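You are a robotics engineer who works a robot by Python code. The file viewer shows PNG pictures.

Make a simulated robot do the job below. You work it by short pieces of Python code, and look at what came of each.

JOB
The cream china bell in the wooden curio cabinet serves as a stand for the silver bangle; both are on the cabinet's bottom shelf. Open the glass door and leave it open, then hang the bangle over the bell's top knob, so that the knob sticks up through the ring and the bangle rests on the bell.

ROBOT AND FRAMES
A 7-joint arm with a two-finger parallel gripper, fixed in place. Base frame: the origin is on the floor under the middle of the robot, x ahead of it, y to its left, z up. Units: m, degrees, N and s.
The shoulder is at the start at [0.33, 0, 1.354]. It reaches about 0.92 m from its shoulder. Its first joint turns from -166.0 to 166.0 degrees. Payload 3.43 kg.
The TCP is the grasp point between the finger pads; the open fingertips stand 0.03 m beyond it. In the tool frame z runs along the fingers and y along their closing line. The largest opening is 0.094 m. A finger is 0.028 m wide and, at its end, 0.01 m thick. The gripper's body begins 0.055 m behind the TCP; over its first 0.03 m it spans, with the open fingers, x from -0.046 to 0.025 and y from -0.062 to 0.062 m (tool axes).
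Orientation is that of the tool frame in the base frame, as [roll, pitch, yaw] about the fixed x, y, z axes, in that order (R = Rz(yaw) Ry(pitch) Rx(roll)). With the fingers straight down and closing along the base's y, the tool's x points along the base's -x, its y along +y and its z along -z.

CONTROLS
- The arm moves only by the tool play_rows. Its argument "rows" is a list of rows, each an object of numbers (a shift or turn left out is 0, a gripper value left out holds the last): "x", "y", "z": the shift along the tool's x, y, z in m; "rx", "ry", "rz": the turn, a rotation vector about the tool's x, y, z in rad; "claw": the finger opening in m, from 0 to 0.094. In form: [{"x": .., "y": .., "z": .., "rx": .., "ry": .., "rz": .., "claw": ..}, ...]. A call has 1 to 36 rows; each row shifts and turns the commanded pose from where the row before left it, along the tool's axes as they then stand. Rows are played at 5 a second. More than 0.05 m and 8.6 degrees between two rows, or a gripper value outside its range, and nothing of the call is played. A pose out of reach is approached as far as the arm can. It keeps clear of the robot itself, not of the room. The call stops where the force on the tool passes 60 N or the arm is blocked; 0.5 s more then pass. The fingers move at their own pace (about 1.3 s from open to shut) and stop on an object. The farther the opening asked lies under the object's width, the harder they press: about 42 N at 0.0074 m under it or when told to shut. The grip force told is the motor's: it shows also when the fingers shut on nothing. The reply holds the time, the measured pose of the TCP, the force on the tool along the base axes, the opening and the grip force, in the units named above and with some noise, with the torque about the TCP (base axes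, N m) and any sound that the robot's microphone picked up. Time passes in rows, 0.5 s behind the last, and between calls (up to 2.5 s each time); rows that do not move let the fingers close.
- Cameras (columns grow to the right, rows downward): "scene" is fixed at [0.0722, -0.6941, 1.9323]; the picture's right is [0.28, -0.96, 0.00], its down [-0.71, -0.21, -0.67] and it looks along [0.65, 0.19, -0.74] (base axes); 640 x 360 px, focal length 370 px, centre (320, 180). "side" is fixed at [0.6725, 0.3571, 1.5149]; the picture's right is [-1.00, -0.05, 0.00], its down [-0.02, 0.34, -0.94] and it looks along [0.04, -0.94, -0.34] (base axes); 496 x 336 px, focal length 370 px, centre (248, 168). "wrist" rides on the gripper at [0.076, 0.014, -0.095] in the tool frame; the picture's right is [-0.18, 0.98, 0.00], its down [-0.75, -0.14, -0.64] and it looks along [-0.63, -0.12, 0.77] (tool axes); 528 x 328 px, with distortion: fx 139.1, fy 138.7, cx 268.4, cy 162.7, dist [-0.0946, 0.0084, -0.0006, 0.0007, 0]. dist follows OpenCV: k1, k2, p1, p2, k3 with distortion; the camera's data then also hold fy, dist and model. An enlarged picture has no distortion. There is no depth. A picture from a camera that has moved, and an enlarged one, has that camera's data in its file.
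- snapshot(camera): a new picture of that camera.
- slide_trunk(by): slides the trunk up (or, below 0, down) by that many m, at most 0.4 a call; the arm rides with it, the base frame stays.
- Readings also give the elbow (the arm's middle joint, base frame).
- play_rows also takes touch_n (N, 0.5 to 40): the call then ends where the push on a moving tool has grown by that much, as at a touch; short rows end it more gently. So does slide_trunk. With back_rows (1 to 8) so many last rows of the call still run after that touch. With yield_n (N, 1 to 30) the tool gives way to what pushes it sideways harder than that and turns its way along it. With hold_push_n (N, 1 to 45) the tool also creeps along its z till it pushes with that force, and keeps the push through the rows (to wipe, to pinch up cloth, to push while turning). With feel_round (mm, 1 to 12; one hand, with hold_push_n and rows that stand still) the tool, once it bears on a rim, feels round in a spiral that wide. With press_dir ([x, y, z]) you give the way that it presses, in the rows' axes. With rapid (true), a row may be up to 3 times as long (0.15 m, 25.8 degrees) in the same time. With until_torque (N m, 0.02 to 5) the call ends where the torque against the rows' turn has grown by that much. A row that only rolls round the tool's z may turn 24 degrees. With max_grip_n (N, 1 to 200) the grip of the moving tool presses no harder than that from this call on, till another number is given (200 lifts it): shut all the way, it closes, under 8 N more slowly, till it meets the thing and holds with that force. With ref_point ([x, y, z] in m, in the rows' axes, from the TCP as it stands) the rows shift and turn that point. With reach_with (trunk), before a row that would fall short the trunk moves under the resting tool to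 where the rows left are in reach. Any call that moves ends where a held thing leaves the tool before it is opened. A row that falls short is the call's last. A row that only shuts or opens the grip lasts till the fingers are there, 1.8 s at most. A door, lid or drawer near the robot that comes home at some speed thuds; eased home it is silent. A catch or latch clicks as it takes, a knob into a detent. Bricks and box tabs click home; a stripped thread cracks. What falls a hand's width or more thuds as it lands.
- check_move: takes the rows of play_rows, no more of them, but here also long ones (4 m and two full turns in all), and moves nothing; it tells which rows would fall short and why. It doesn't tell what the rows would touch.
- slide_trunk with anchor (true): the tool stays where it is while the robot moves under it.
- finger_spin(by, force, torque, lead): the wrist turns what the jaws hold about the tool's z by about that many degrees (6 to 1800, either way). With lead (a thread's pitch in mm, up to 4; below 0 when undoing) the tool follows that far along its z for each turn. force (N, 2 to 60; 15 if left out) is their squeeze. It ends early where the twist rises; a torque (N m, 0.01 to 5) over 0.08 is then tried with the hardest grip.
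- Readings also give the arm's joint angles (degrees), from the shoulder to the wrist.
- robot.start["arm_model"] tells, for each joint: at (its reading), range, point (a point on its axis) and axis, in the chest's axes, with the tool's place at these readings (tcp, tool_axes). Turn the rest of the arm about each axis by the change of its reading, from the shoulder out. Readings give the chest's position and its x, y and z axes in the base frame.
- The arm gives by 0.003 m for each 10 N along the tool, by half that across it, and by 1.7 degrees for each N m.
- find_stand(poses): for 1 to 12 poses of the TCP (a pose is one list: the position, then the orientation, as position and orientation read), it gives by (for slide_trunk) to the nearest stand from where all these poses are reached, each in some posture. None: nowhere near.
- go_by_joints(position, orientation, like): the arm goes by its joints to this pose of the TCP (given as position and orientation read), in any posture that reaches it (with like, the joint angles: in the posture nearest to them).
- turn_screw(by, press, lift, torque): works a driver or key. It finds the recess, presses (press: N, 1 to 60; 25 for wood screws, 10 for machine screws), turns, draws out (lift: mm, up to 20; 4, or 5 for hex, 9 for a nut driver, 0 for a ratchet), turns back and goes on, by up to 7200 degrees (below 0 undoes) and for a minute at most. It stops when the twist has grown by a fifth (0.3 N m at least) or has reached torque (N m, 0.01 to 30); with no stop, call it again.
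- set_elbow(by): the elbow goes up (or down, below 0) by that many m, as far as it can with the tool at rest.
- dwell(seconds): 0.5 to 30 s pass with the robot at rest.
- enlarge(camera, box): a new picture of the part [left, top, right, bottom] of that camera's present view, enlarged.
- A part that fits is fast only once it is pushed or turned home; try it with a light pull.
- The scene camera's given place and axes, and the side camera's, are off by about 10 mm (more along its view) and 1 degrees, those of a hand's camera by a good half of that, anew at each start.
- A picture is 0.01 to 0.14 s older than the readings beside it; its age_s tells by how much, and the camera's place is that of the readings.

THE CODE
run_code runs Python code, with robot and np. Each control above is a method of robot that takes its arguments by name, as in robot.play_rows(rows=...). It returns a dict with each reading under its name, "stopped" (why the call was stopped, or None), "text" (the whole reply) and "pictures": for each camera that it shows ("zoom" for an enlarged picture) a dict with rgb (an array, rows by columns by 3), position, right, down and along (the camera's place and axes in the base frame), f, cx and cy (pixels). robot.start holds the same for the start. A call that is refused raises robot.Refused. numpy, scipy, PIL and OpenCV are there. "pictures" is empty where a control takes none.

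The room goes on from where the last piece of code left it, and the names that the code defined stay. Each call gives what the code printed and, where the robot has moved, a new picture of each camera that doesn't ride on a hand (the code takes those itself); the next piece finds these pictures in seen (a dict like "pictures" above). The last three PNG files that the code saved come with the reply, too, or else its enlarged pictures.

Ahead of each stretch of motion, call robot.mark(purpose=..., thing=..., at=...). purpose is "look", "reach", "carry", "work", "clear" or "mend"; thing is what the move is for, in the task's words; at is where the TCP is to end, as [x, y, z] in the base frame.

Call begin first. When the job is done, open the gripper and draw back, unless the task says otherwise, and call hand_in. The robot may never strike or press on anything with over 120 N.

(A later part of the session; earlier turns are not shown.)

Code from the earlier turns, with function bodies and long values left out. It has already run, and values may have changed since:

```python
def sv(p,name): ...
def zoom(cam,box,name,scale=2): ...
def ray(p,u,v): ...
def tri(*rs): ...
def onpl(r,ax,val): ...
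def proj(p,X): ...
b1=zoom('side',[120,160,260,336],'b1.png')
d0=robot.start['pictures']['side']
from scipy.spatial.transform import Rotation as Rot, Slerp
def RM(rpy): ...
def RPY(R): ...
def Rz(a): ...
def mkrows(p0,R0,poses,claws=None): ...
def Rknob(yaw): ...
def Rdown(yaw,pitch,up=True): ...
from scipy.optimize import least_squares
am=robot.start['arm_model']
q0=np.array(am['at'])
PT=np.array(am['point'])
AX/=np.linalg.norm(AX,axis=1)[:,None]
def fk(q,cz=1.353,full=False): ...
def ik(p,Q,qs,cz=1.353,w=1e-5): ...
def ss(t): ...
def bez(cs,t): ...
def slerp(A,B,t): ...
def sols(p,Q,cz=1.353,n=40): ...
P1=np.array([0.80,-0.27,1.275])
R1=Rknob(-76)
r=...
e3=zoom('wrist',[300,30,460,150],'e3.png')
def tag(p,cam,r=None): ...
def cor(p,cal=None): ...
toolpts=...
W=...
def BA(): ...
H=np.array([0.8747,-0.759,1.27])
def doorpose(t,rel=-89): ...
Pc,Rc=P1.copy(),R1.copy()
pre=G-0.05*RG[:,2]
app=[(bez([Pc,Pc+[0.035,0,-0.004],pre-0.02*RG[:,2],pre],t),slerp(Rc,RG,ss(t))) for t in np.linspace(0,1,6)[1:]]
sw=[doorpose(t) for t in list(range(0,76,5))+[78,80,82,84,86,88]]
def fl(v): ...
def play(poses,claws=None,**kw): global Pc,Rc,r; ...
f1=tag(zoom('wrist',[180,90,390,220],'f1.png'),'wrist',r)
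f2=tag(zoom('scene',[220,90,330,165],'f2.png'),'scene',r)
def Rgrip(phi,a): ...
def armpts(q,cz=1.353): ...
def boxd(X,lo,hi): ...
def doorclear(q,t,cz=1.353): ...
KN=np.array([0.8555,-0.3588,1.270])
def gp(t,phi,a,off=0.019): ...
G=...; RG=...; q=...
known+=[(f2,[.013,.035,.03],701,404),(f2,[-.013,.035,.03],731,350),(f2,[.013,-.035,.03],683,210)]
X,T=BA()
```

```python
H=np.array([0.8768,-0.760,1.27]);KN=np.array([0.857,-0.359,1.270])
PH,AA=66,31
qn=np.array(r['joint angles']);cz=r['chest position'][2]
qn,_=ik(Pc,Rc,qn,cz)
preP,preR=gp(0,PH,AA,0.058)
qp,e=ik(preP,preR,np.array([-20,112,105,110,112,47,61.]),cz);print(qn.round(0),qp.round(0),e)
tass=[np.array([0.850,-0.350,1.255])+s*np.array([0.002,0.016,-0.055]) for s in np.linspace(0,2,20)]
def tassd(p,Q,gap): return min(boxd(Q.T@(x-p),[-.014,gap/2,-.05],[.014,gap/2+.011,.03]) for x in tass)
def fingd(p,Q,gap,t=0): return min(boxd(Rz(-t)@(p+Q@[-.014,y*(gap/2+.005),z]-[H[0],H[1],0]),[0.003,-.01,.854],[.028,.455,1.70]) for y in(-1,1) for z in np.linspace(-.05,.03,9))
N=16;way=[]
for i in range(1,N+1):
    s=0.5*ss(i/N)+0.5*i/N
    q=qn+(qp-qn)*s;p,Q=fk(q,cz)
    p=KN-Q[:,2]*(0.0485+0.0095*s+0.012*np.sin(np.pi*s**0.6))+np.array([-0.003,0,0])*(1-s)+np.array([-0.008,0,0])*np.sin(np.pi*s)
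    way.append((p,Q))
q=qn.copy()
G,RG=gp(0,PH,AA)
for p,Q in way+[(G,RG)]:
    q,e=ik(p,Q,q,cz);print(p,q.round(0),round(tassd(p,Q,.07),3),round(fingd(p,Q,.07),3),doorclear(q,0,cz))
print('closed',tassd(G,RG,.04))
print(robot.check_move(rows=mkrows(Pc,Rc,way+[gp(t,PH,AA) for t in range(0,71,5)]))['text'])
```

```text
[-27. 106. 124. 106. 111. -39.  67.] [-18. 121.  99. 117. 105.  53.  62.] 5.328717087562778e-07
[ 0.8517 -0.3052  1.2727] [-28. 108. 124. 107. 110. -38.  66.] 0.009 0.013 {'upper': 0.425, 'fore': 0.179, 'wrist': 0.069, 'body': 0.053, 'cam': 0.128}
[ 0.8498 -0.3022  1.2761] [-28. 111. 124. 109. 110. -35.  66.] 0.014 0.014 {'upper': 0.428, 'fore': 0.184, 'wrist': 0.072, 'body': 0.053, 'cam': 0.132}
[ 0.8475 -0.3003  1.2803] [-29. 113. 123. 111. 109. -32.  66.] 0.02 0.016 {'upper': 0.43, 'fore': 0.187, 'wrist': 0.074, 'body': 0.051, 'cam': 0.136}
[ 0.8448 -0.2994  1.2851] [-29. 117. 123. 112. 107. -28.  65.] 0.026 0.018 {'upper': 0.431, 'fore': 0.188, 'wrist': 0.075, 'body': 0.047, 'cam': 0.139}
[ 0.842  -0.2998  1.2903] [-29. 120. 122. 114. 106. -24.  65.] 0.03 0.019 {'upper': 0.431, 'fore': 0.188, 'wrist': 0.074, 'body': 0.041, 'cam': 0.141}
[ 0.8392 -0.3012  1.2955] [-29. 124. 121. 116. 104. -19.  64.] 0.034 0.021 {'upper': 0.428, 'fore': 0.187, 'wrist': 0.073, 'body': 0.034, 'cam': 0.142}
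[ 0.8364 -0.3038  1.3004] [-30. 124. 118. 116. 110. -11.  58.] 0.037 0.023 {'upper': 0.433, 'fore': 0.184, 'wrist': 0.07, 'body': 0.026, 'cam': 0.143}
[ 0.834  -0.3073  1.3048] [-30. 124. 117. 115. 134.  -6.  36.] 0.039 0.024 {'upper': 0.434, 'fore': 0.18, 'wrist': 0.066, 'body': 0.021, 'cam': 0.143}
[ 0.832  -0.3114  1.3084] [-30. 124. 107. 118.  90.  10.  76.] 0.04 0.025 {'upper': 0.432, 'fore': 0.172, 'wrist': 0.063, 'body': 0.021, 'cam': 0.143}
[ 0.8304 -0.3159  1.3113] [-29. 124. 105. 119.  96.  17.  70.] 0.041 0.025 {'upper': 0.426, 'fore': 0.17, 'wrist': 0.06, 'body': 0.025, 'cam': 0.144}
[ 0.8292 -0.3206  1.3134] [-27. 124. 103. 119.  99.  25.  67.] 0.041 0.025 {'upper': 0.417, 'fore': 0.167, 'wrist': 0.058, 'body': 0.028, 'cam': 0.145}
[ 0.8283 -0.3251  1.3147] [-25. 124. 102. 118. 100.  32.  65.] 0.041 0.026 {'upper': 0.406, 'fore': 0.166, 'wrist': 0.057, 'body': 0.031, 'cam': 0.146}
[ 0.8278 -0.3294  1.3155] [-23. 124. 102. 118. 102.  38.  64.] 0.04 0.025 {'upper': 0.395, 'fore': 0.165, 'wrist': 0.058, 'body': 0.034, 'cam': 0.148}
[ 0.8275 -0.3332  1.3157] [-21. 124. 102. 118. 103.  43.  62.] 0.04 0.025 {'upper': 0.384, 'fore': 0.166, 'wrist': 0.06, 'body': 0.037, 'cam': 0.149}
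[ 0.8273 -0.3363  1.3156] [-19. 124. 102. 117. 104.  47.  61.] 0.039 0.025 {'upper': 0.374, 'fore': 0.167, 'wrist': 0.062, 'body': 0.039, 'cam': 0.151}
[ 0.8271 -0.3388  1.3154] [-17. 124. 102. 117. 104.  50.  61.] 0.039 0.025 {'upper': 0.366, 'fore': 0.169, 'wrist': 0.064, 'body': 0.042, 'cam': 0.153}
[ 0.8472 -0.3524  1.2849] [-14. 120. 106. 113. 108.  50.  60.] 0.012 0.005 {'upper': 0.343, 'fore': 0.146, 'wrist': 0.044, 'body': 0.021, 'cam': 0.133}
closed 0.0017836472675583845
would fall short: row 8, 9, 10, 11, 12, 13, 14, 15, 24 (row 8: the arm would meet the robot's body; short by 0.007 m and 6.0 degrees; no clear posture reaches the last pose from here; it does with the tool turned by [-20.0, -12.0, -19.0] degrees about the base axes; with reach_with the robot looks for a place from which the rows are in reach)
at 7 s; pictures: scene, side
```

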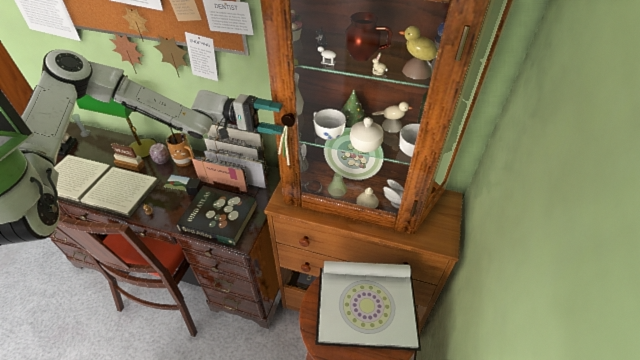

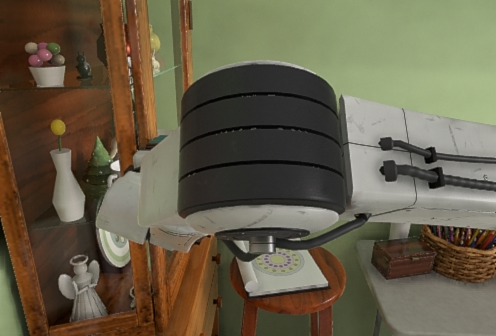

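```python
def knobd(p,Q,gap):
    ptsk=[KN+[dx,0.021*np.cos(a),0.021*np.sin(a)] for a in np.linspace(0,6.28,24) for dx in(-.006,.006)]
    return min(min(boxd(Q.T@(x-p),[-.014,gap/2,-.05],[.014,gap/2+.011,.03]),boxd(Q.T@(x-p),[-.014,-gap/2-.011,-.05],[.014,-gap/2,.03])) for x in ptsk)
for seed in ([-20,106,88,114,120,55,52],[-18,92,70,112,135,60,45]):
    qp,e=ik(preP,preR,np.array(seed,float),cz);print('target',qp.round(0),e)
    for s in np.linspace(0,1,11):
        q=qn+(qp-qn)*s;p,Q=fk(q,cz);print(' ',p,round(tassd(p,Q,.07),3),round(fingd(p,Q,.07),3),round(knobd(p,Q,.07),3),doorclear(q,0,cz)['body'])
    q=qp.copy()
    for t in range(0,66,5):
        q,e=ik(*gp(t,PH,AA),q,cz)
        if t%10==0 or t>50:print(t,q.round(0),round(e,3),doorclear(q,t))
```

```text
target [-18. 112.  92. 116. 109.  63.  65.] 1.0493500421152444e-06
  [ 0.8532 -0.3105  1.2703] 0.001 0.012 0.019 0.05
  [ 0.8527 -0.3301  1.2658] 0.0 0.011 0.006 0.024
  [ 0.8516 -0.3457  1.2624] 0.0 0.011 0.004 0.001
  [ 0.85   -0.3572  1.2605] 0.0 0.011 0.005 0.0
  [ 0.8481 -0.3648  1.2604] 0.0 0.011 0.009 0.0
  [ 0.8458 -0.3686  1.2626] 0.0 0.012 0.014 0.0
  [ 0.8432 -0.3689  1.2672] 0.0 0.013 0.009 0.006
  [ 0.8401 -0.3657  1.2747] 0.0 0.014 0.005 0.013
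  [ 0.8366 -0.3595  1.2851] 0.0 0.017 0.004 0.021
  [ 0.8323 -0.3504  1.2987] 0.017 0.02 0.007 0.031
  [ 0.8271 -0.3388  1.3154] 0.039 0.025 0.023 0.042
0 [-15. 109.  96. 112. 112.  62.  65.] 0.0 {'upper': 0.343, 'fore': 0.147, 'wrist': 0.044, 'body': 0.021, 'cam': 0.133}
10 [-11. 112.  96. 122. 114.  73.  44.] 0.0 {'upper': 0.293, 'fore': 0.138, 'wrist': 0.044, 'body': 0.021, 'cam': 0.133}
20 [ -2. 115.  96. 125. 110.  85.  26.] 0.0 {'upper': 0.235, 'fore': 0.115, 'wrist': 0.044, 'body': 0.021, 'cam': 0.133}
30 [ 11. 116.  97. 122. 102.  94.  10.] 0.0 {'upper': 0.181, 'fore': 0.084, 'wrist': 0.044, 'body': 0.021, 'cam': 0.133}
40 [ 25. 115.  99. 113.  94. 102.  -1.] 0.0 {'upper': 0.146, 'fore': 0.054, 'wrist': 0.044, 'body': 0.021, 'cam': 0.133}
50 [ 40. 113. 102.  98.  89. 109.  -8.] 0.0 {'upper': 0.129, 'fore': 0.033, 'wrist': 0.044, 'body': 0.021, 'cam': 0.133}
55 [ 47. 111. 103.  87.  87. 112.  -9.] 0.0 {'upper': 0.127, 'fore': 0.027, 'wrist': 0.044, 'body': 0.021, 'cam': 0.133}
60 [ 55. 108. 105.  74.  87. 115.  -9.] 0.0 {'upper': 0.127, 'fore': 0.026, 'wrist': 0.044, 'body': 0.021, 'cam': 0.133}
65 [ 65. 107. 111.  56.  86. 115.  -5.] 0.0 {'upper': 0.133, 'fore': 0.035, 'wrist': 0.044, 'body': 0.021, 'cam': 0.133}
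target [-17. 100.  83. 116. 114.  76.  69.] 1.565601917275636e-06
  [ 0.8532 -0.3105  1.2703] 0.001 0.012 0.019 0.05
  [ 0.8506 -0.3351  1.2629] 0.0 0.013 0.004 0.019
  [ 0.8477 -0.3547  1.2575] 0.0 0.014 0.001 0.0
  [ 0.8448 -0.3692  1.2545] 0.0 0.015 0.004 0.0
  [ 0.8421 -0.3786  1.254 ] 0.0 0.016 0.01 0.0
  [ 0.8396 -0.3832  1.2564] 0.0 0.017 0.011 0.004
  [ 0.8373 -0.383   1.2619] 0.0 0.018 0.004 0.01
  [ 0.8352 -0.3782  1.2706] 0.0 0.018 0.0 0.016
  [ 0.833  -0.3691  1.2825] 0.0 0.02 0.0 0.025
  [ 0.8304 -0.3559  1.2975] 0.012 0.022 0.003 0.033
  [ 0.8271 -0.3388  1.3154] 0.039 0.025 0.023 0.042
0 [-15.  97.  87. 112. 117.  74.  71.] 0.0 {'upper': 0.336, 'fore': 0.148, 'wrist': 0.044, 'body': 0.021, 'cam': 0.133}
10 [-10. 100.  88. 121. 119.  86.  50.] 0.0 {'upper': 0.286, 'fore': 0.137, 'wrist': 0.044, 'body': 0.021, 'cam': 0.133}
20 [ -1. 102.  88. 125. 116.  98.  31.] 0.0 {'upper': 0.228, 'fore': 0.109, 'wrist': 0.044, 'body': 0.021, 'cam': 0.133}
30 [ 11. 103.  89. 122. 109. 108.  14.] 0.0 {'upper': 0.175, 'fore': 0.075, 'wrist': 0.044, 'body': 0.021, 'cam': 0.133}
40 [ 25. 104.  90. 113. 102. 115.   1.] 0.0 {'upper': 0.142, 'fore': 0.045, 'wrist': 0.044, 'body': 0.021, 'cam': 0.133}
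50 [ 39. 107.  96.  98.  93. 115.  -8.] 0.0 {'upper': 0.128, 'fore': 0.028, 'wrist': 0.044, 'body': 0.021, 'cam': 0.133}
55 [ 46. 108. 100.  87.  90. 115.  -9.] 0.0 {'upper': 0.126, 'fore': 0.024, 'wrist': 0.044, 'body': 0.021, 'cam': 0.133}
60 [ 55. 108. 105.  74.  88. 115.  -9.] 0.0 {'upper': 0.127, 'fore': 0.026, 'wrist': 0.044, 'body': 0.021, 'cam': 0.133}
65 [ 65. 107. 111.  56.  86. 115.  -5.] 0.0 {'upper': 0.133, 'fore': 0.035, 'wrist': 0.044, 'body': 0.021, 'cam': 0.133}
at 7 s; pictures: none, as the robot has not moved
```

```python
def trans(seed,N=14):
    qp,e=ik(preP,preR,np.array(seed,float),cz);way=[];qs=[]
    d0=Rc.T@(KN-Pc)
    for i in range(1,N+1):
        s=0.4*ss(i/N)+0.6*i/N;ql=qn+(qp-qn)*s
        d=d0*(1-s)+np.array([0,0,.058])*s+np.array([-0.006*np.sin(np.pi*s),0,0.012*np.sin(np.pi*s**0.6)])
        def f(q):
            p,Q=fk(q,cz);return np.r_[p+Q@d-KN,1e-5*(q-ql)*[1,3,1,1,10,10,3]]
        q=least_squares(f,ql).x;qs.append(q);way.append(fk(q,cz))
    way=[(p,Rot.from_matrix(Q).as_matrix()) for p,Q in way];way[-1]=(preP,preR)
    return way,qs
for seed in ([-18,112,92,116,109,63,65],[-18,106,87,116,111,69,67],[-18,118,97,116,106,56,63]):
    way,qs=trans(seed)
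    print(np.array(qs)[[0,3,6,9,13]].round(0))
    print([(round(tassd(p,Q,.07),3).item(),doorclear(q,0,cz)['body']) for (p,Q),q in zip(way,qs)])
    print(robot.check_move(rows=mkrows(Pc,Rc,way+[gp(t,PH,AA) for t in range(0,66,5)]))['text'])
```

```text
[[-29. 106. 121. 108. 111. -34.  67.]
 [-34. 108. 112. 115. 110. -14.  66.]
 [-35. 110. 102. 120. 110.  12.  66.]
 [-29. 111.  95. 120. 109.  38.  65.]
 [-18. 112.  92. 116. 109.  64.  65.]]
[(0.009, 0.054), (0.016, 0.055), (0.021, 0.053), (0.026, 0.048), (0.03, 0.041), (0.033, 0.034), (0.035, 0.027), (0.037, 0.024), (0.038, 0.028), (0.038, 0.031), (0.038, 0.034), (0.039, 0.037), (0.039, 0.039), (0.039, 0.042)]
every row is in reach
[[-30. 106. 121. 108. 111. -34.  67.]
 [-35. 106. 111. 115. 111. -12.  67.]
 [-35. 107.  99. 120. 111.  15.  67.]
 [-29. 107.  92. 120. 111.  42.  67.]
 [-18. 106.  88. 116. 111.  70.  67.]]
[(0.009, 0.055), (0.015, 0.055), (0.021, 0.053), (0.026, 0.048), (0.03, 0.042), (0.033, 0.035), (0.035, 0.028), (0.037, 0.026), (0.038, 0.03), (0.038, 0.032), (0.038, 0.035), (0.039, 0.038), (0.039, 0.04), (0.039, 0.042)]
every row is in reach
[[-29. 107. 122. 108. 110. -35.  67.]
 [-34. 110. 113. 115. 110. -15.  66.]
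 [-34. 113. 104. 119. 108.   9.  65.]
 [-29. 116.  98. 120. 107.  33.  64.]
 [-18. 118.  97. 117. 106.  57.  62.]]
[(0.009, 0.054), (0.016, 0.054), (0.021, 0.052), (0.027, 0.048), (0.031, 0.041), (0.033, 0.033), (0.036, 0.026), (0.037, 0.023), (0.038, 0.026), (0.038, 0.03), (0.038, 0.033), (0.039, 0.036), (0.039, 0.039), (0.039, 0.042)]
every row is in reach
at 7 s; pictures: scene, side
```

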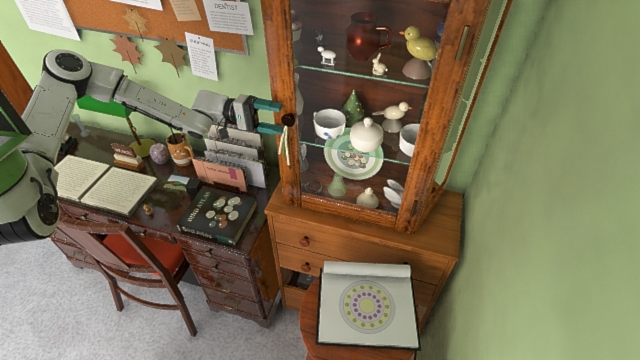

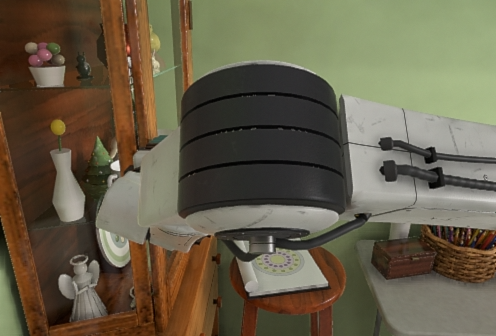

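```python
way,qs=trans([-18,112,92,116,109,63,65])
KN=np.array([0.8558,-0.359,1.270])
G,RG=gp(0,PH,AA)
robot.mark(purpose='mend',thing='glass door knob',at=fl(preP))
play(way,[0.066]*len(way))
if not r['stopped'] and r['joint angles'][5]>20 and np.linalg.norm(r['position']-preP)<0.004:
    robot.mark(purpose='reach',thing='glass door knob',at=fl(G))
    play([(preP+(G-preP)*t,RG) for t in (0.33,0.66,1)],touch_n=6)
f1=tag(zoom('wrist',[180,90,390,220],'f1.png'),'wrist',r)
f2=tag(zoom('scene',[230,80,340,155],'f2.png'),'scene',r)
f3=tag(zoom('side',[120,110,230,190],'f3.png'),'side',r)
```

```text
t: 10.2
position: [0.8282, -0.338, 1.3147]
orientation: [-152.0, 27.9, -166.1]
wrist_force: [-0.6, 0.3, 0.9]
wrist_torque: [0.0, 0.01, -0.01]
finger_gap: 0.0662
finger_force: 0.0
joint angles: [-18.7, 109.3, 90.4, 116.7, 110.1, 65.6, 65.5]
elbow: [0.6742, 0.0805, 1.4761]
joints allow a turn about the tool's z of: [90.0, -270.0]
trunk travel left (down, up): [-0.548, 0.062]
chest position: [0.3287, -0.0001, 1.3523]
chest axes: [[1.0, 0.0, -0.0002], [0.0, 1.0, 0.0001], [0.0002, -0.0001, 1.0]]
t: 12.1
position: [0.8463, -0.351, 1.2842]
orientation: [-152.0, 27.9, -166.2]
wrist_force: [-0.2, 0.5, -0.2]
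wrist_torque: [0.01, 0.05, 0.02]
finger_gap: 0.0662
finger_force: 0.1
joint angles: [-15.9, 106.3, 94.2, 112.8, 113.7, 63.8, 66.1]
elbow: [0.6845, 0.061, 1.4555]
joints allow a turn about the tool's z of: [100.0, -280.0]
trunk travel left (down, up): [-0.548, 0.062]
chest position: [0.3288, -0.0001, 1.3523]
chest axes: [[1.0, 0.0, -0.0003], [0.0, 1.0, 0.0], [0.0003, 0.0, 1.0]]
f1.png 629.6 435.0 368.4
f2.png 3547.0 976.0 960.0
f3.png 3103.6 1109.2 487.2
at 12 s; pictures: scene, side, f1.png, f2.png, f3.png
```

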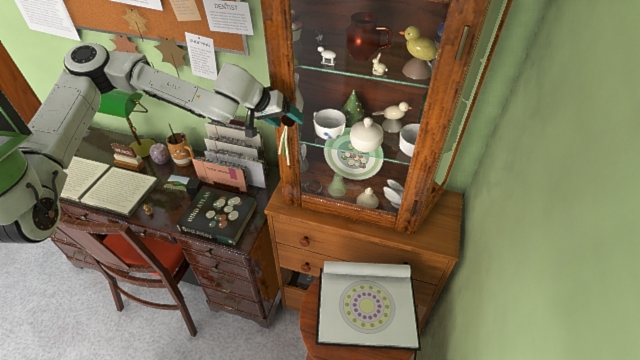

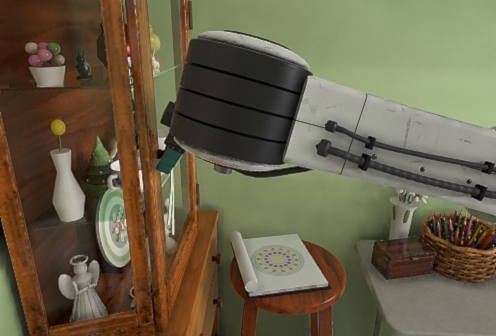

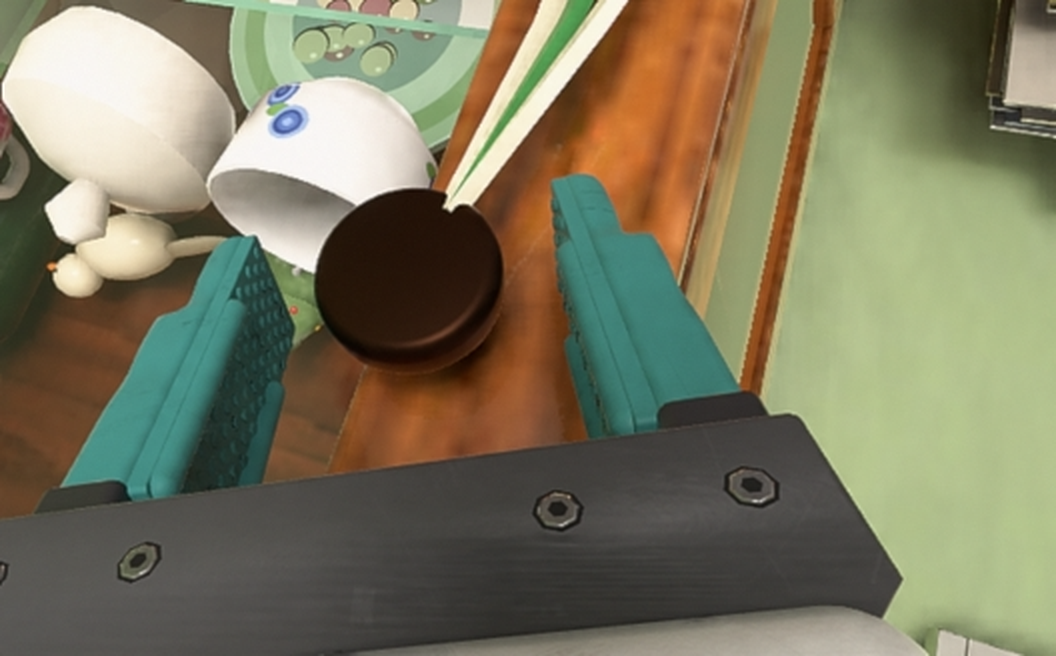

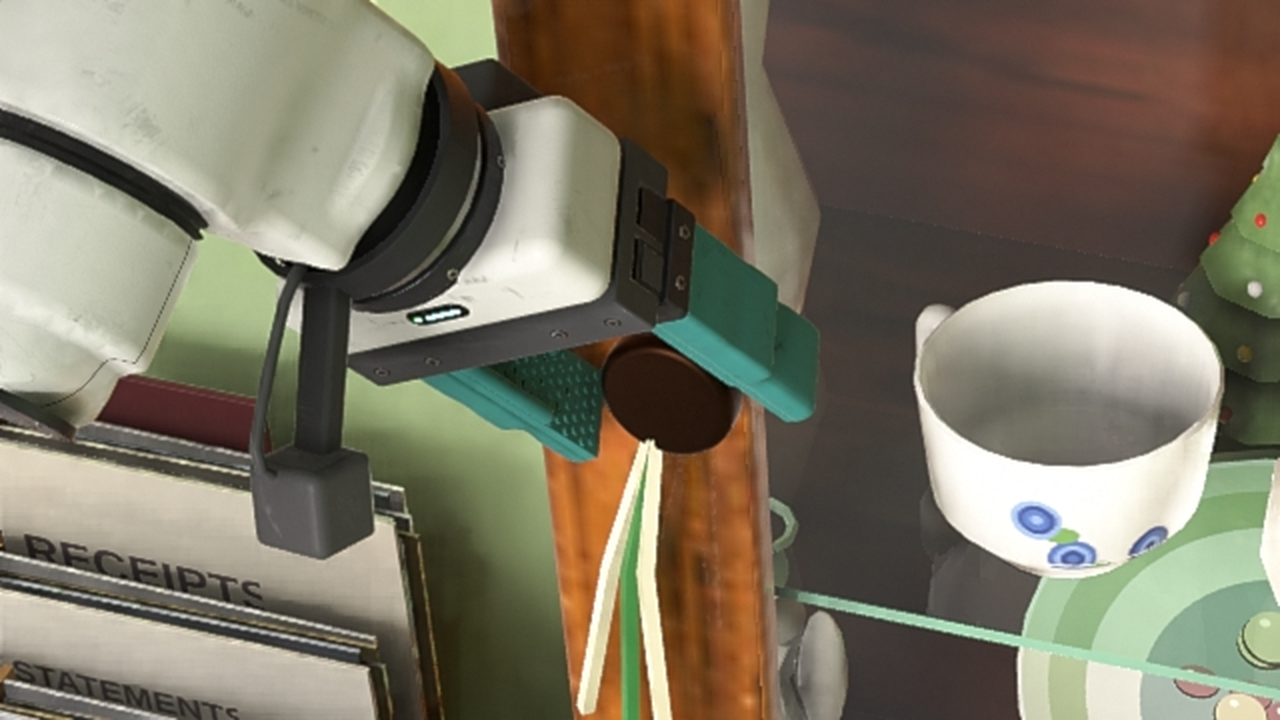

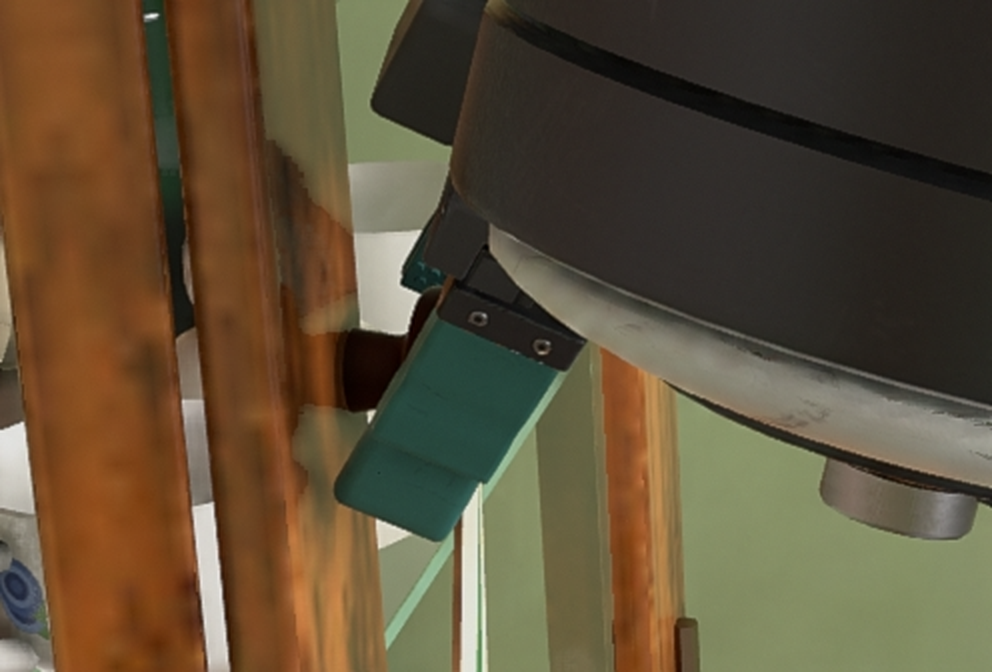

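```python
h1=tag(zoom('wrist',[200,20,340,110],'h1.png'),'wrist',r)
robot.mark(purpose='reach',thing='glass door knob',at=fl(G))
play([(G,RG)],[0.0],max_grip_n=35)
if 0.03<r['finger_gap']<0.048:
    ts=[0.4,1.2,2.5,4.5,7,10,13,16,19,22,25,28,30]
    robot.mark(purpose='work',thing='glass door',at=fl(gp(ts[-1],PH,AA)[0]))
    play([gp(t,PH,AA) for t in ts],yield_n=10)
    print(gp(ts[-1],PH,AA)[0],RPY(gp(ts[-1],PH,AA)[1]))
f1=tag(zoom('wrist',[180,90,390,220],'f1.png'),'wrist',r)
```

```text
h1.png 811.6 518.0 969.4
t: 13.3
position: [0.8461, -0.3511, 1.2839]
orientation: [-152.0, 27.8, -166.2]
wrist_force: [-0.5, 0.4, 0.7]
mean force: [0.05, 0.43, 0.22]
wrist_torque: [-0.03, -0.02, -0.02]
finger_gap: 0.0414
finger_force: 32.4
joint angles: [-15.8, 106.3, 94.2, 112.7, 113.6, 63.8, 66.1]
elbow: [0.6832, 0.0613, 1.4538]
joints allow a turn about the tool's z of: [100.0, -280.0]
trunk travel left (down, up): [-0.548, 0.062]
chest position: [0.3286, -0.0, 1.3523]
chest axes: [[1.0, 0.0, -0.0002], [0.0, 1.0, 0.0], [0.0002, 0.0, 1.0]]
t: 16.4
position: [0.6465, -0.4169, 1.2847]
orientation: [-151.7, 27.7, -135.4]
wrist_force: [-5.5, 7.6, -0.1]
wrist_torque: [-0.26, -0.13, 0.18]
finger_gap: 0.0414
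finger_force: 32.6
joint angles: [10.4, 113.3, 95.2, 123.4, 103.6, 97.2, 9.8]
elbow: [0.6581, -0.0994, 1.4984]
joints allow a turn about the tool's z of: [100.0, -180.0]
trunk travel left (down, up): [-0.548, 0.062]
chest position: [0.3284, 0.0005, 1.3524]
chest axes: [[1.0, 0.0003, 0.0], [-0.0003, 1.0, -0.0002], [0.0, 0.0002, 1.0]]
[ 0.6463 -0.4224  1.2849] [-152.5518   28.0675 -136.2666]
f1.png 629.6 435.0 368.4
at 16 s; pictures: scene, side, h1.png, f1.png
```

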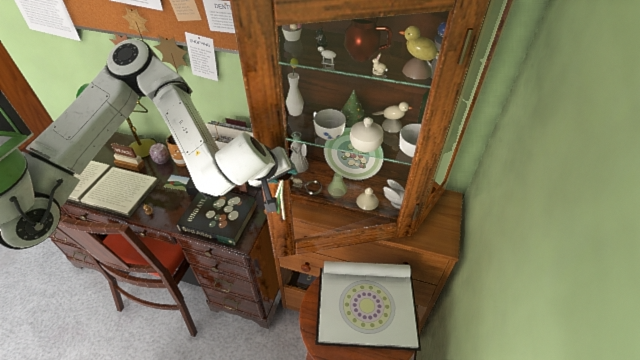

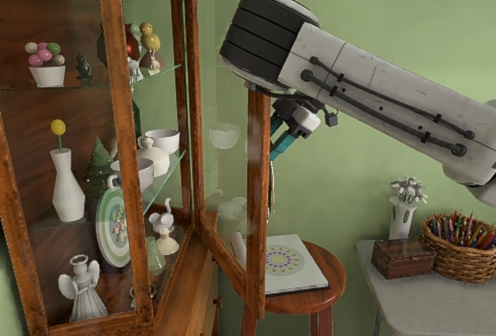

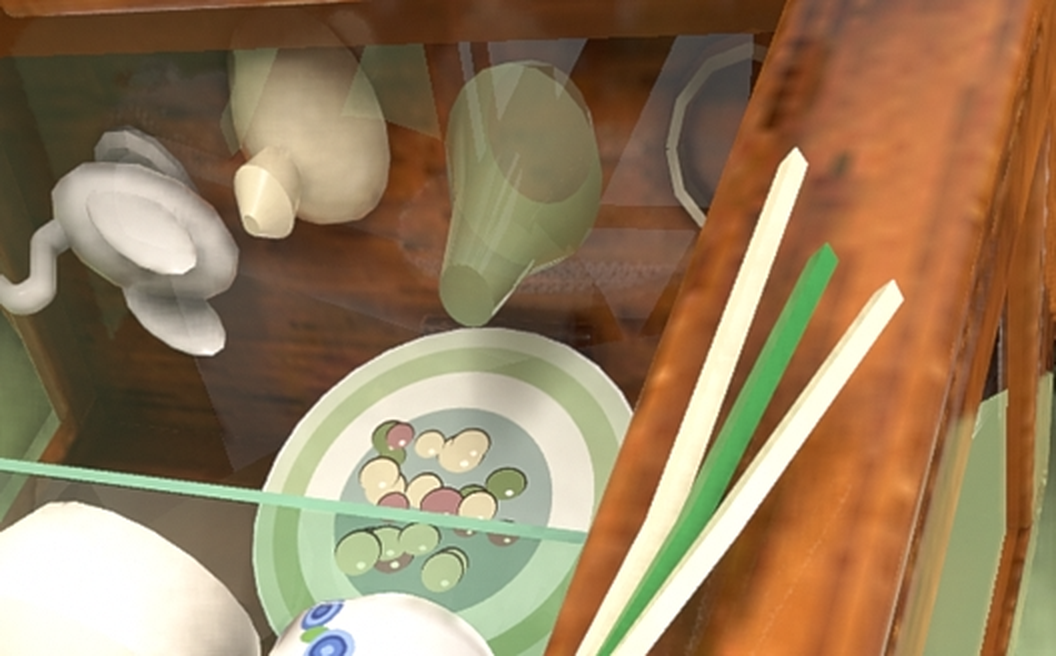

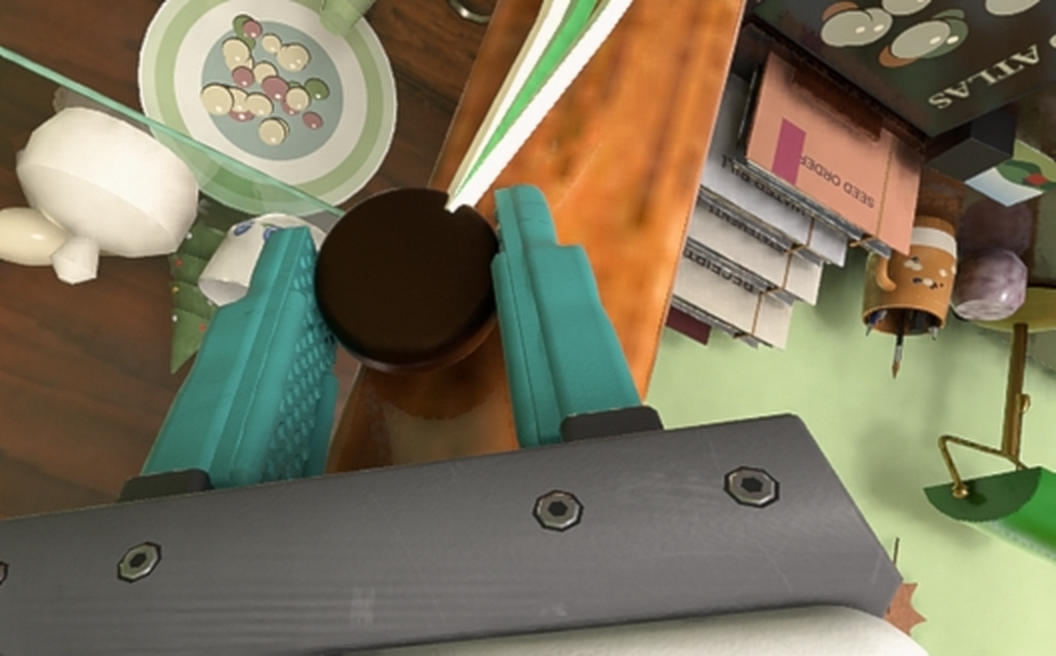

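```python
G0=np.array([0.8462,-0.3511,1.284]);Pn=np.array(r['position'])
from scipy.optimize import brentq
hx=brentq(lambda x:np.hypot(*(G0[:2]-[x,-0.76]))-np.hypot(*(Pn[:2]-[x,-0.76])),0.8,0.95)
H2=np.array([hx,-0.76,1.27]);ang=lambda p:np.degrees(np.arctan2(-(p[0]-H2[0]),p[1]-H2[1]))
th=ang(Pn)-ang(G0);print(H2,th)
k1=tag(zoom('side',[180,200,340,336],'k1.png'),'side',r)
k2=tag(zoom('scene',[260,160,440,290],'k2.png'),'scene',r)
k3=tag(zoom('side',[100,190,210,320],'k3.png'),'side',r)
```

```text
[ 0.8702 -0.76    1.27  ] 29.744246915760932
k1.png 1825.6 436.8 -158.2
k2.png 2046.4 473.8 110.8
k3.png 1910.0 976.8 -113.8
at 16 s; pictures: k1.png, k2.png, k3.png
```

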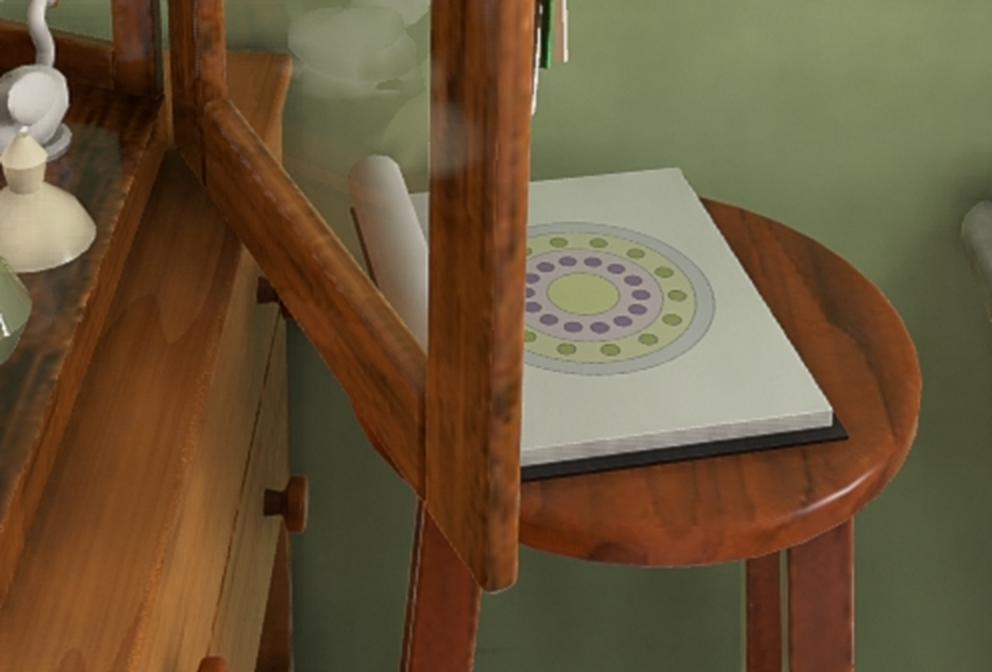

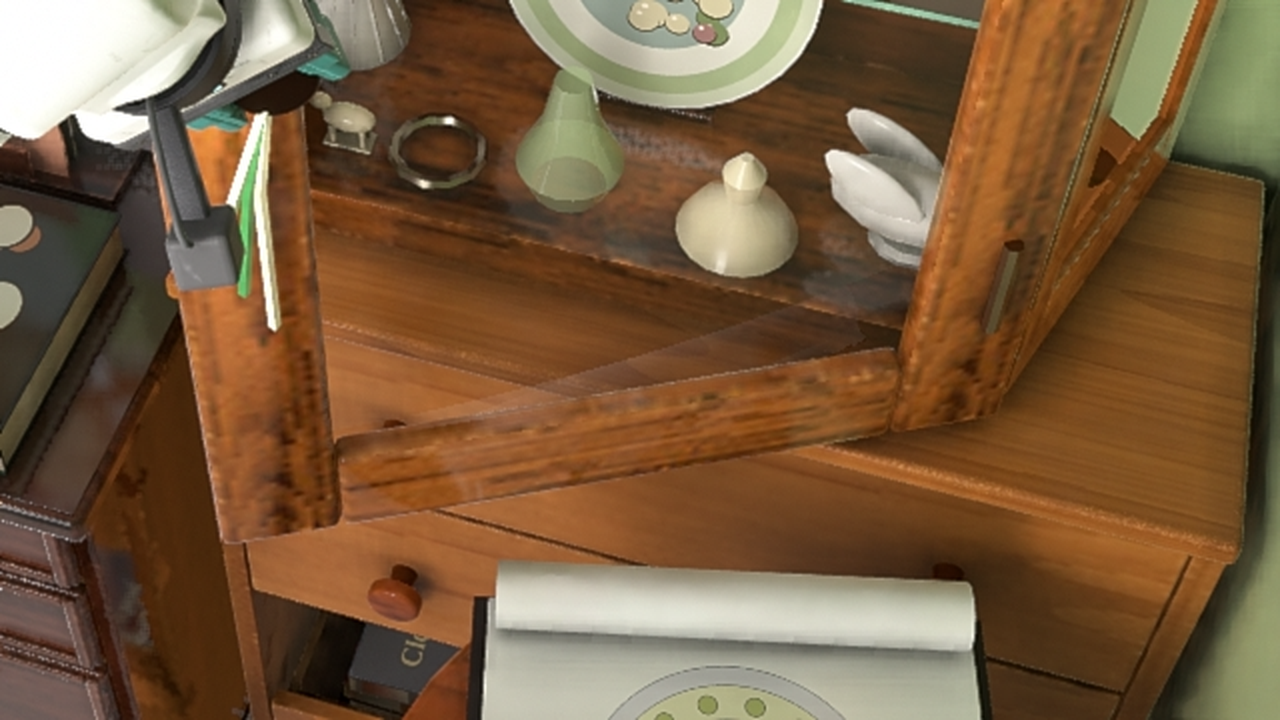

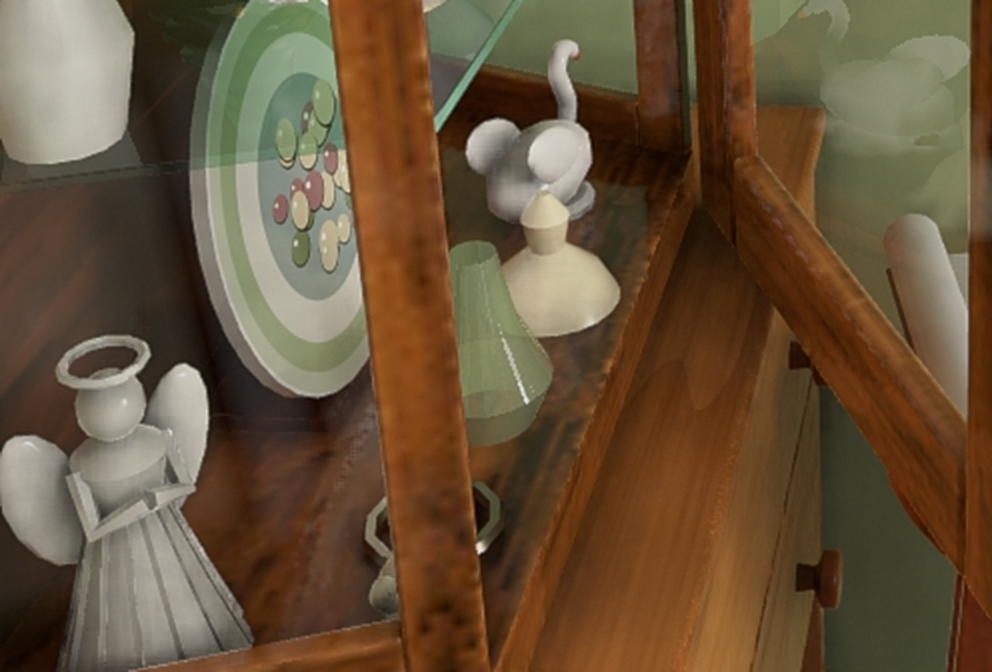

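```python
W['door corner30']=[(k2,223,542),(k1,517,584)]
W['door rail30']=[(k2,393,426),(k1,213,660)]; W.pop('door rail30')
W['bell top']+=[(k3,545,191),(k2,745,156),(h1,252,223)]
W['vase top']+=[(k3,474,252),(h1,467,295)]
W['tassel end'].append((h1,797,155));W['tassel g'].append((h1,830,252));W['tassel w'].append((h1,897,288))
W['roll near']=[(k2,497,595),(b1,733,482)];W['roll far']=[(k2,972,616),(b1,670,288)]
W['chest FR']=[(k2,1240,550),(b1,604,195),(e3,392,40)]
W.pop('bell neck')
X,T=BA()
for k in X:print(k,X[k])
print('table corner',onpl(ray(cor(d0),357,241),2,0.75),onpl(ray(cor(d0),357,241),2,0.8))
```

```text
rms 0.6401035028478362 2.648613580043039
{'scene': array([ 0.0036,  0.0055,  0.0167,  0.0156, -0.0143, -0.0102]), 'side': array([ 0.0053,  0.003 ,  0.0021, -0.0085,  0.0091, -0.0044]), 'wrist': array([ 0.0037,  0.0042, -0.0032, -0.0062, -0.0004,  0.0117])}
hingeU top [ 0.8747 -0.7597  1.5857]
hingeU bot [ 0.8747 -0.7598  1.5105]
hingeL top [ 0.8747 -0.7599  1.0357]
hingeL bot [ 0.8754 -0.7597  0.9585]
door BL [ 0.8808 -0.3058  0.8529]
chest FR [ 0.8311 -0.9365  0.8456]
tassel end [ 0.8572 -0.346   1.0885]
rail R top [ 0.8913 -0.711   0.9243]
rabbit ear [ 0.9346 -0.584   1.4672]
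duck eye [ 0.9568 -0.6433  1.5155]
knob [ 0.8508 -0.3589  1.2707]
tassel top [ 0.8493 -0.353   1.2563]
bell top [ 0.9514 -0.6001  0.961 ]
vase top [ 0.9561 -0.4855  0.99  ]
sugar top [ 0.9629 -0.5677  1.2444]
tassel g [ 0.8569 -0.3327  1.1192]
tassel w [ 0.8564 -0.3174  1.1298]
roll near [ 0.6859 -0.5181  0.8228]
roll far [ 0.7537 -0.7919  0.8249]
book c2 [ 0.529  -0.8462  0.8054]
door corner30 [ 0.6524 -0.3577  0.8565]
table corner [ 0.2911 -0.9005  0.75  ] [ 0.3158 -0.818   0.8   ]
at 16 s; pictures: none, as the robot has not moved
```

```python
H2=np.array([0.8695,-0.76,1.27]);RG0=RM([-152.0,27.8,-166.2])
def gp2(t): return H2+Rz(t)@(G0-H2),Rz(t)@RG0
ts=[31,33,35.5,38.5,41.5,44.5,47.5,50.5,53,54.5,55]
print(robot.check_move(rows=mkrows(Pc,Rc,[gp2(t) for t in ts]))['text'])
robot.mark(purpose='work',thing='glass door',at=fl(gp2(55)[0]))
play([gp2(t) for t in ts],yield_n=7)
print(gp2(55)[0],ang(r['position'])-ang(G0))
f1=tag(zoom('wrist',[180,90,390,220],'f1.png'),'wrist',r)
```

```text
every row is in reach
t: 19.1
position: [0.5167, -0.5447, 1.2844]
orientation: [-152.8, 28.2, -112.3]
wrist_force: [-2.4, 3.1, 0.5]
wrist_torque: [-0.01, 0.26, 0.41]
finger_gap: 0.0415
finger_force: 33.0
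joint angles: [46.1, 109.9, 101.3, 89.7, 87.9, 113.4, -10.5]
elbow: [0.5481, -0.2788, 1.4735]
joints allow a turn about the tool's z of: [180.0, -160.0]
trunk travel left (down, up): [-0.548, 0.062]
chest position: [0.3284, -0.0001, 1.3524]
chest axes: [[1.0, 0.0, 0.0], [0.0, 1.0, 0.0001], [0.0, -0.0001, 1.0]]
[ 0.5212 -0.5446  1.284 ] 55.3446111941413
f1.png 629.6 435.0 368.4
at 19 s; pictures: scene, side, f1.png
```

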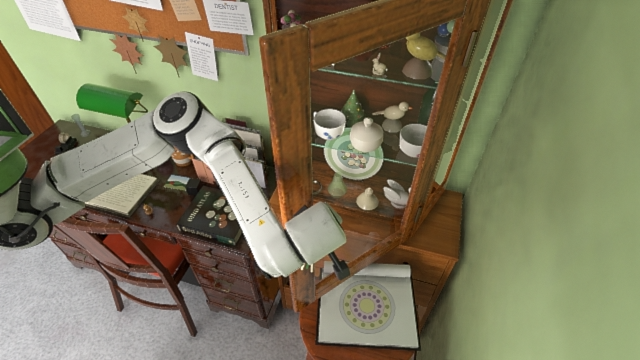

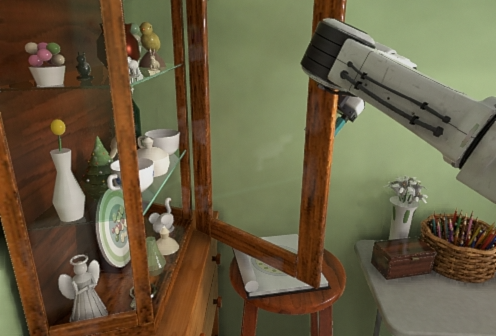

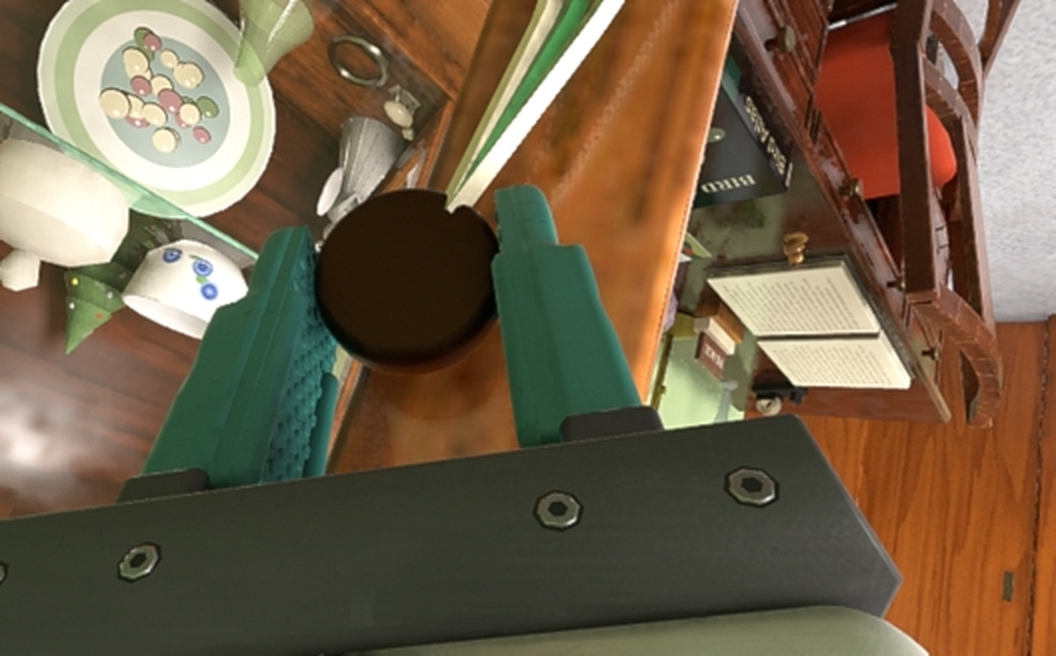

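```python
m1=tag(zoom('wrist',[190,50,300,140],'m1.png'),'wrist',r)
PP=np.array([G0[:2],Pn[:2],r['position'][:2]])
c=least_squares(lambda c:np.r_[(np.linalg.norm(PP-c[:2],axis=1)-c[2])/0.0007,(c[1]+0.76)/0.01],[0.87,-0.76,0.41]).x;print(c)
H2=np.array([c[0],c[1],0]);TH=ang(r['position'])-ang(G0);print(TH)
DLO=np.array([0.880,-0.775,0.85])-H2;DHI=np.array([0.905,-0.303,1.72])-H2
def ddoor(x,t):
    y=Rz(-t)@(x-H2);return min(boxd(y,DLO,DHI),boxd(y,np.array([0.849,-0.38,1.249])-H2,np.array([0.88,-0.338,1.291])-H2),boxd(y,np.array([0.846,-0.36,1.08])-H2,np.array([0.86,-0.315,1.23])-H2))
def fingers(p,Q,gap): return [(p+Q@[x,s*(gap/2+y),z],0) for x in(-.014,.014) for s in(-1,1) for z in np.linspace(-.05,.03,6) for y in (0,.01 if z>0 else .016)]
def dclear(q,t,gap,cz):
    A=armpts(q,cz);A['fing']=fingers(*fk(q,cz),gap)
    return {k:round(float(min(ddoor(x,t)-rad for x,rad in v)),3) for k,v in A.items()}
GAP=0.084
def pushpose(t,clear=0.0,u=-0.332):
    Q=Rdown(-95+(t-55)*0.45,35);tip=np.array([0.013,-(GAP/2+0.009),0.03])
    return H2+Rz(t)@(np.array([0.904+clear,u,1.27])-H2)-Q@tip,Q
pe,Re=pushpose(TH,0.015)
print(Pc,pe,np.degrees(np.linalg.norm(Rot.from_matrix(Rc.T@Re).as_rotvec())))
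U=Rz(TH)@[0,1,0];Nn=Rz(TH)@[1,0,0]
cs=[Pc,Pc-0.085*Rc[:,2],Pc-0.06*Nn+0.20*U+[0,0,0.05],pe+0.17*U+0.07*Nn+[0,0,0.01],pe]
N=20;ar=[]
for i in range(1,N+1):
    s=0.6*ss(i/N)+0.4*i/N;ar.append((bez(cs,s),slerp(Rc,Re,ss((s-0.06)/0.94)*0.6+0.4*np.clip((s-0.06)/0.94,0,1))))
q=np.array(r['joint angles'])
for p,Q in ar:
    q,e=ik(p,Q,q,cz);print(p,q.round(0),round(e,3),dclear(q,TH,GAP,cz))
pts_t=[55.5,57,59,61.5,64.5,67.5,70.5,73.5,76.5,79.5,82,84,85.3,86]
for t in pts_t[::3]+[86]:
    q,e=ik(*pushpose(t),q,cz);print(t,pushpose(t)[0],q.round(0),round(e,3),dclear(q,t,GAP,cz))
rows=mkrows(Pc,Rc,ar+[pushpose(t) for t in pts_t])
print(max(np.linalg.norm([x['rx'],x['ry'],x['rz']]) for x in rows)*57.3,robot.check_move(rows=rows)['text'])
```

```text
m1.png 887.6 698.4 802.2
[ 0.8732 -0.774   0.4236]
53.59291641275724
[ 0.5167 -0.5447  1.2844] [ 0.497  -0.438   1.2766] 86.71998739153332
[ 0.5115 -0.5461  1.2906] [ 47. 110. 101.  89.  87. 114. -11.] 0.0 {'upper': 0.12, 'fore': 0.024, 'wrist': 0.05, 'body': 0.027, 'cam': 0.114, 'fing': 0.01}
[ 0.5038 -0.5468  1.298 ] [ 48. 111. 100.  89.  87. 115. -11.] 0.0 {'upper': 0.117, 'fore': 0.028, 'wrist': 0.055, 'body': 0.032, 'cam': 0.122, 'fing': 0.01}
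[ 0.4933 -0.5458  1.3056] [ 48. 112.  99.  90.  86. 115. -13.] 0.0 {'upper': 0.118, 'fore': 0.034, 'wrist': 0.059, 'body': 0.035, 'cam': 0.132, 'fing': 0.014}
[ 0.4802 -0.5423  1.3128] [ 47. 112.  97.  92.  84. 114. -15.] 0.0 {'upper': 0.123, 'fore': 0.041, 'wrist': 0.061, 'body': 0.036, 'cam': 0.143, 'fing': 0.02}
[ 0.4651 -0.5355  1.3188] [ 46. 113.  94.  95.  83. 112. -19.] 0.0 {'upper': 0.13, 'fore': 0.05, 'wrist': 0.064, 'body': 0.033, 'cam': 0.154, 'fing': 0.024}
[ 0.449  -0.5249  1.3231] [ 43. 114.  91. 100.  81. 110. -24.] 0.0 {'upper': 0.142, 'fore': 0.061, 'wrist': 0.066, 'body': 0.027, 'cam': 0.155, 'fing': 0.028}
[ 0.4332 -0.5104  1.3254] [ 40. 114.  87. 107.  81. 107. -30.] 0.0 {'upper': 0.158, 'fore': 0.076, 'wrist': 0.069, 'body': 0.021, 'cam': 0.153, 'fing': 0.027}
[ 0.419  -0.4925  1.3255] [ 36. 114.  83. 114.  81. 103. -37.] 0.0 {'upper': 0.18, 'fore': 0.096, 'wrist': 0.075, 'body': 0.036, 'cam': 0.15, 'fing': 0.022}
[ 0.4078 -0.4719  1.3235] [ 31. 112.  79. 122.  83.  99. -43.] 0.0 {'upper': 0.206, 'fore': 0.119, 'wrist': 0.085, 'body': 0.059, 'cam': 0.145, 'fing': 0.031}
[ 0.4006 -0.4502  1.3199] [ 26. 110.  76. 131.  86.  95. -50.] 0.0 {'upper': 0.235, 'fore': 0.145, 'wrist': 0.097, 'body': 0.065, 'cam': 0.139, 'fing': 0.048}
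[ 0.3982 -0.4289  1.3148] [ 21. 107.  73. 139.  91.  91. -55.] 0.0 {'upper': 0.267, 'fore': 0.173, 'wrist': 0.112, 'body': 0.074, 'cam': 0.135, 'fing': 0.056}
[ 0.4006 -0.4099  1.3089] [ 16. 103.  72. 146.  97.  88. -59.] 0.0 {'upper': 0.301, 'fore': 0.201, 'wrist': 0.123, 'body': 0.084, 'cam': 0.133, 'fing': 0.064}
[ 0.4075 -0.395   1.3026] [ 25.  75.  57. 147. 105. 115. -54.] 0.018 {'upper': 0.246, 'fore': 0.187, 'wrist': 0.115, 'body': 0.077, 'cam': 0.118, 'fing': 0.058}
[ 0.4183 -0.3855  1.2965] [ 24.  68.  54. 147. 107. 115. -49.] 0.034 {'upper': 0.255, 'fore': 0.191, 'wrist': 0.103, 'body': 0.067, 'cam': 0.098, 'fing': 0.046}
[ 0.4318 -0.3825  1.2908] [ 23.  61.  50. 147. 112. 115. -43.] 0.042 {'upper': 0.26, 'fore': 0.194, 'wrist': 0.093, 'body': 0.061, 'cam': 0.08, 'fing': 0.03}
[ 0.4467 -0.386   1.2861] [ 24.  53.  47. 147. 118. 115. -35.] 0.042 {'upper': 0.259, 'fore': 0.193, 'wrist': 0.087, 'body': 0.062, 'cam': 0.066, 'fing': 0.016}
[ 0.4618 -0.3953  1.2823] [ 27.  46.  42. 147. 125. 115. -27.] 0.034 {'upper': 0.253, 'fore': 0.19, 'wrist': 0.086, 'body': 0.065, 'cam': 0.059, 'fing': 0.012}
[ 0.4758 -0.4087  1.2795] [ 32.  40.  36. 147. 133. 115. -21.] 0.02 {'upper': 0.243, 'fore': 0.189, 'wrist': 0.085, 'body': 0.068, 'cam': 0.058, 'fing': 0.011}
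[ 0.4878 -0.4239  1.2777] [ 37.  36.  30. 147. 139. 115. -15.] 0.004 {'upper': 0.235, 'fore': 0.187, 'wrist': 0.085, 'body': 0.069, 'cam': 0.059, 'fing': 0.013}
[ 0.497  -0.438   1.2766] [ 37.  36.  30. 145. 140. 112. -14.] 0.0 {'upper': 0.236, 'fore': 0.176, 'wrist': 0.076, 'body': 0.06, 'cam': 0.049, 'fing': 0.009}
55.5 [ 0.4782 -0.4621  1.2766] [ 41.  37.  33. 143. 145. 111. -15.] 0.0 {'upper': 0.234, 'fore': 0.169, 'wrist': 0.065, 'body': 0.048, 'cam': 0.042, 'fing': 0.0}
61.5 [ 0.4496 -0.5022  1.2766] [ 46.  39.  37. 137. 154. 108. -20.] 0.0 {'upper': 0.251, 'fore': 0.172, 'wrist': 0.066, 'body': 0.049, 'cam': 0.043, 'fing': 0.0}
70.5 [ 0.4147 -0.5672  1.2766] [ 53.  44.  41. 126. 163. 102. -25.] 0.0 {'upper': 0.282, 'fore': 0.175, 'wrist': 0.068, 'body': 0.051, 'cam': 0.044, 'fing': 0.0}
79.5 [ 0.3901 -0.6367  1.2766] [ 54.  52.  50. 112. 164.  94. -36.] 0.0 {'upper': 0.325, 'fore': 0.181, 'wrist': 0.07, 'body': 0.054, 'cam': 0.045, 'fing': 0.0}
85.3 [ 0.38   -0.6831  1.2766] [ 57.  58.  53. 102. 164.  89. -41.] 0.0 {'upper': 0.347, 'fore': 0.183, 'wrist': 0.072, 'body': 0.055, 'cam': 0.046, 'fing': 0.0}
86 [ 0.3791 -0.6888  1.2766] [ 58.  59.  54. 101. 164.  88. -42.] 0.0 {'upper': 0.35, 'fore': 0.184, 'wrist': 0.072, 'body': 0.055, 'cam': 0.046, 'fing': 0.0}
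7.769469940015147 would fall short: row 13, 14, 15, 16 (row 13: joint 4 at its end (1 is at the shoulder); short by 0.017 m and 7.0 degrees; another posture of the arm reaches the last pose; with reach_with the robot looks for a place from which the rows are in reach)
at 19 s; pictures: scene, side, m1.png
```

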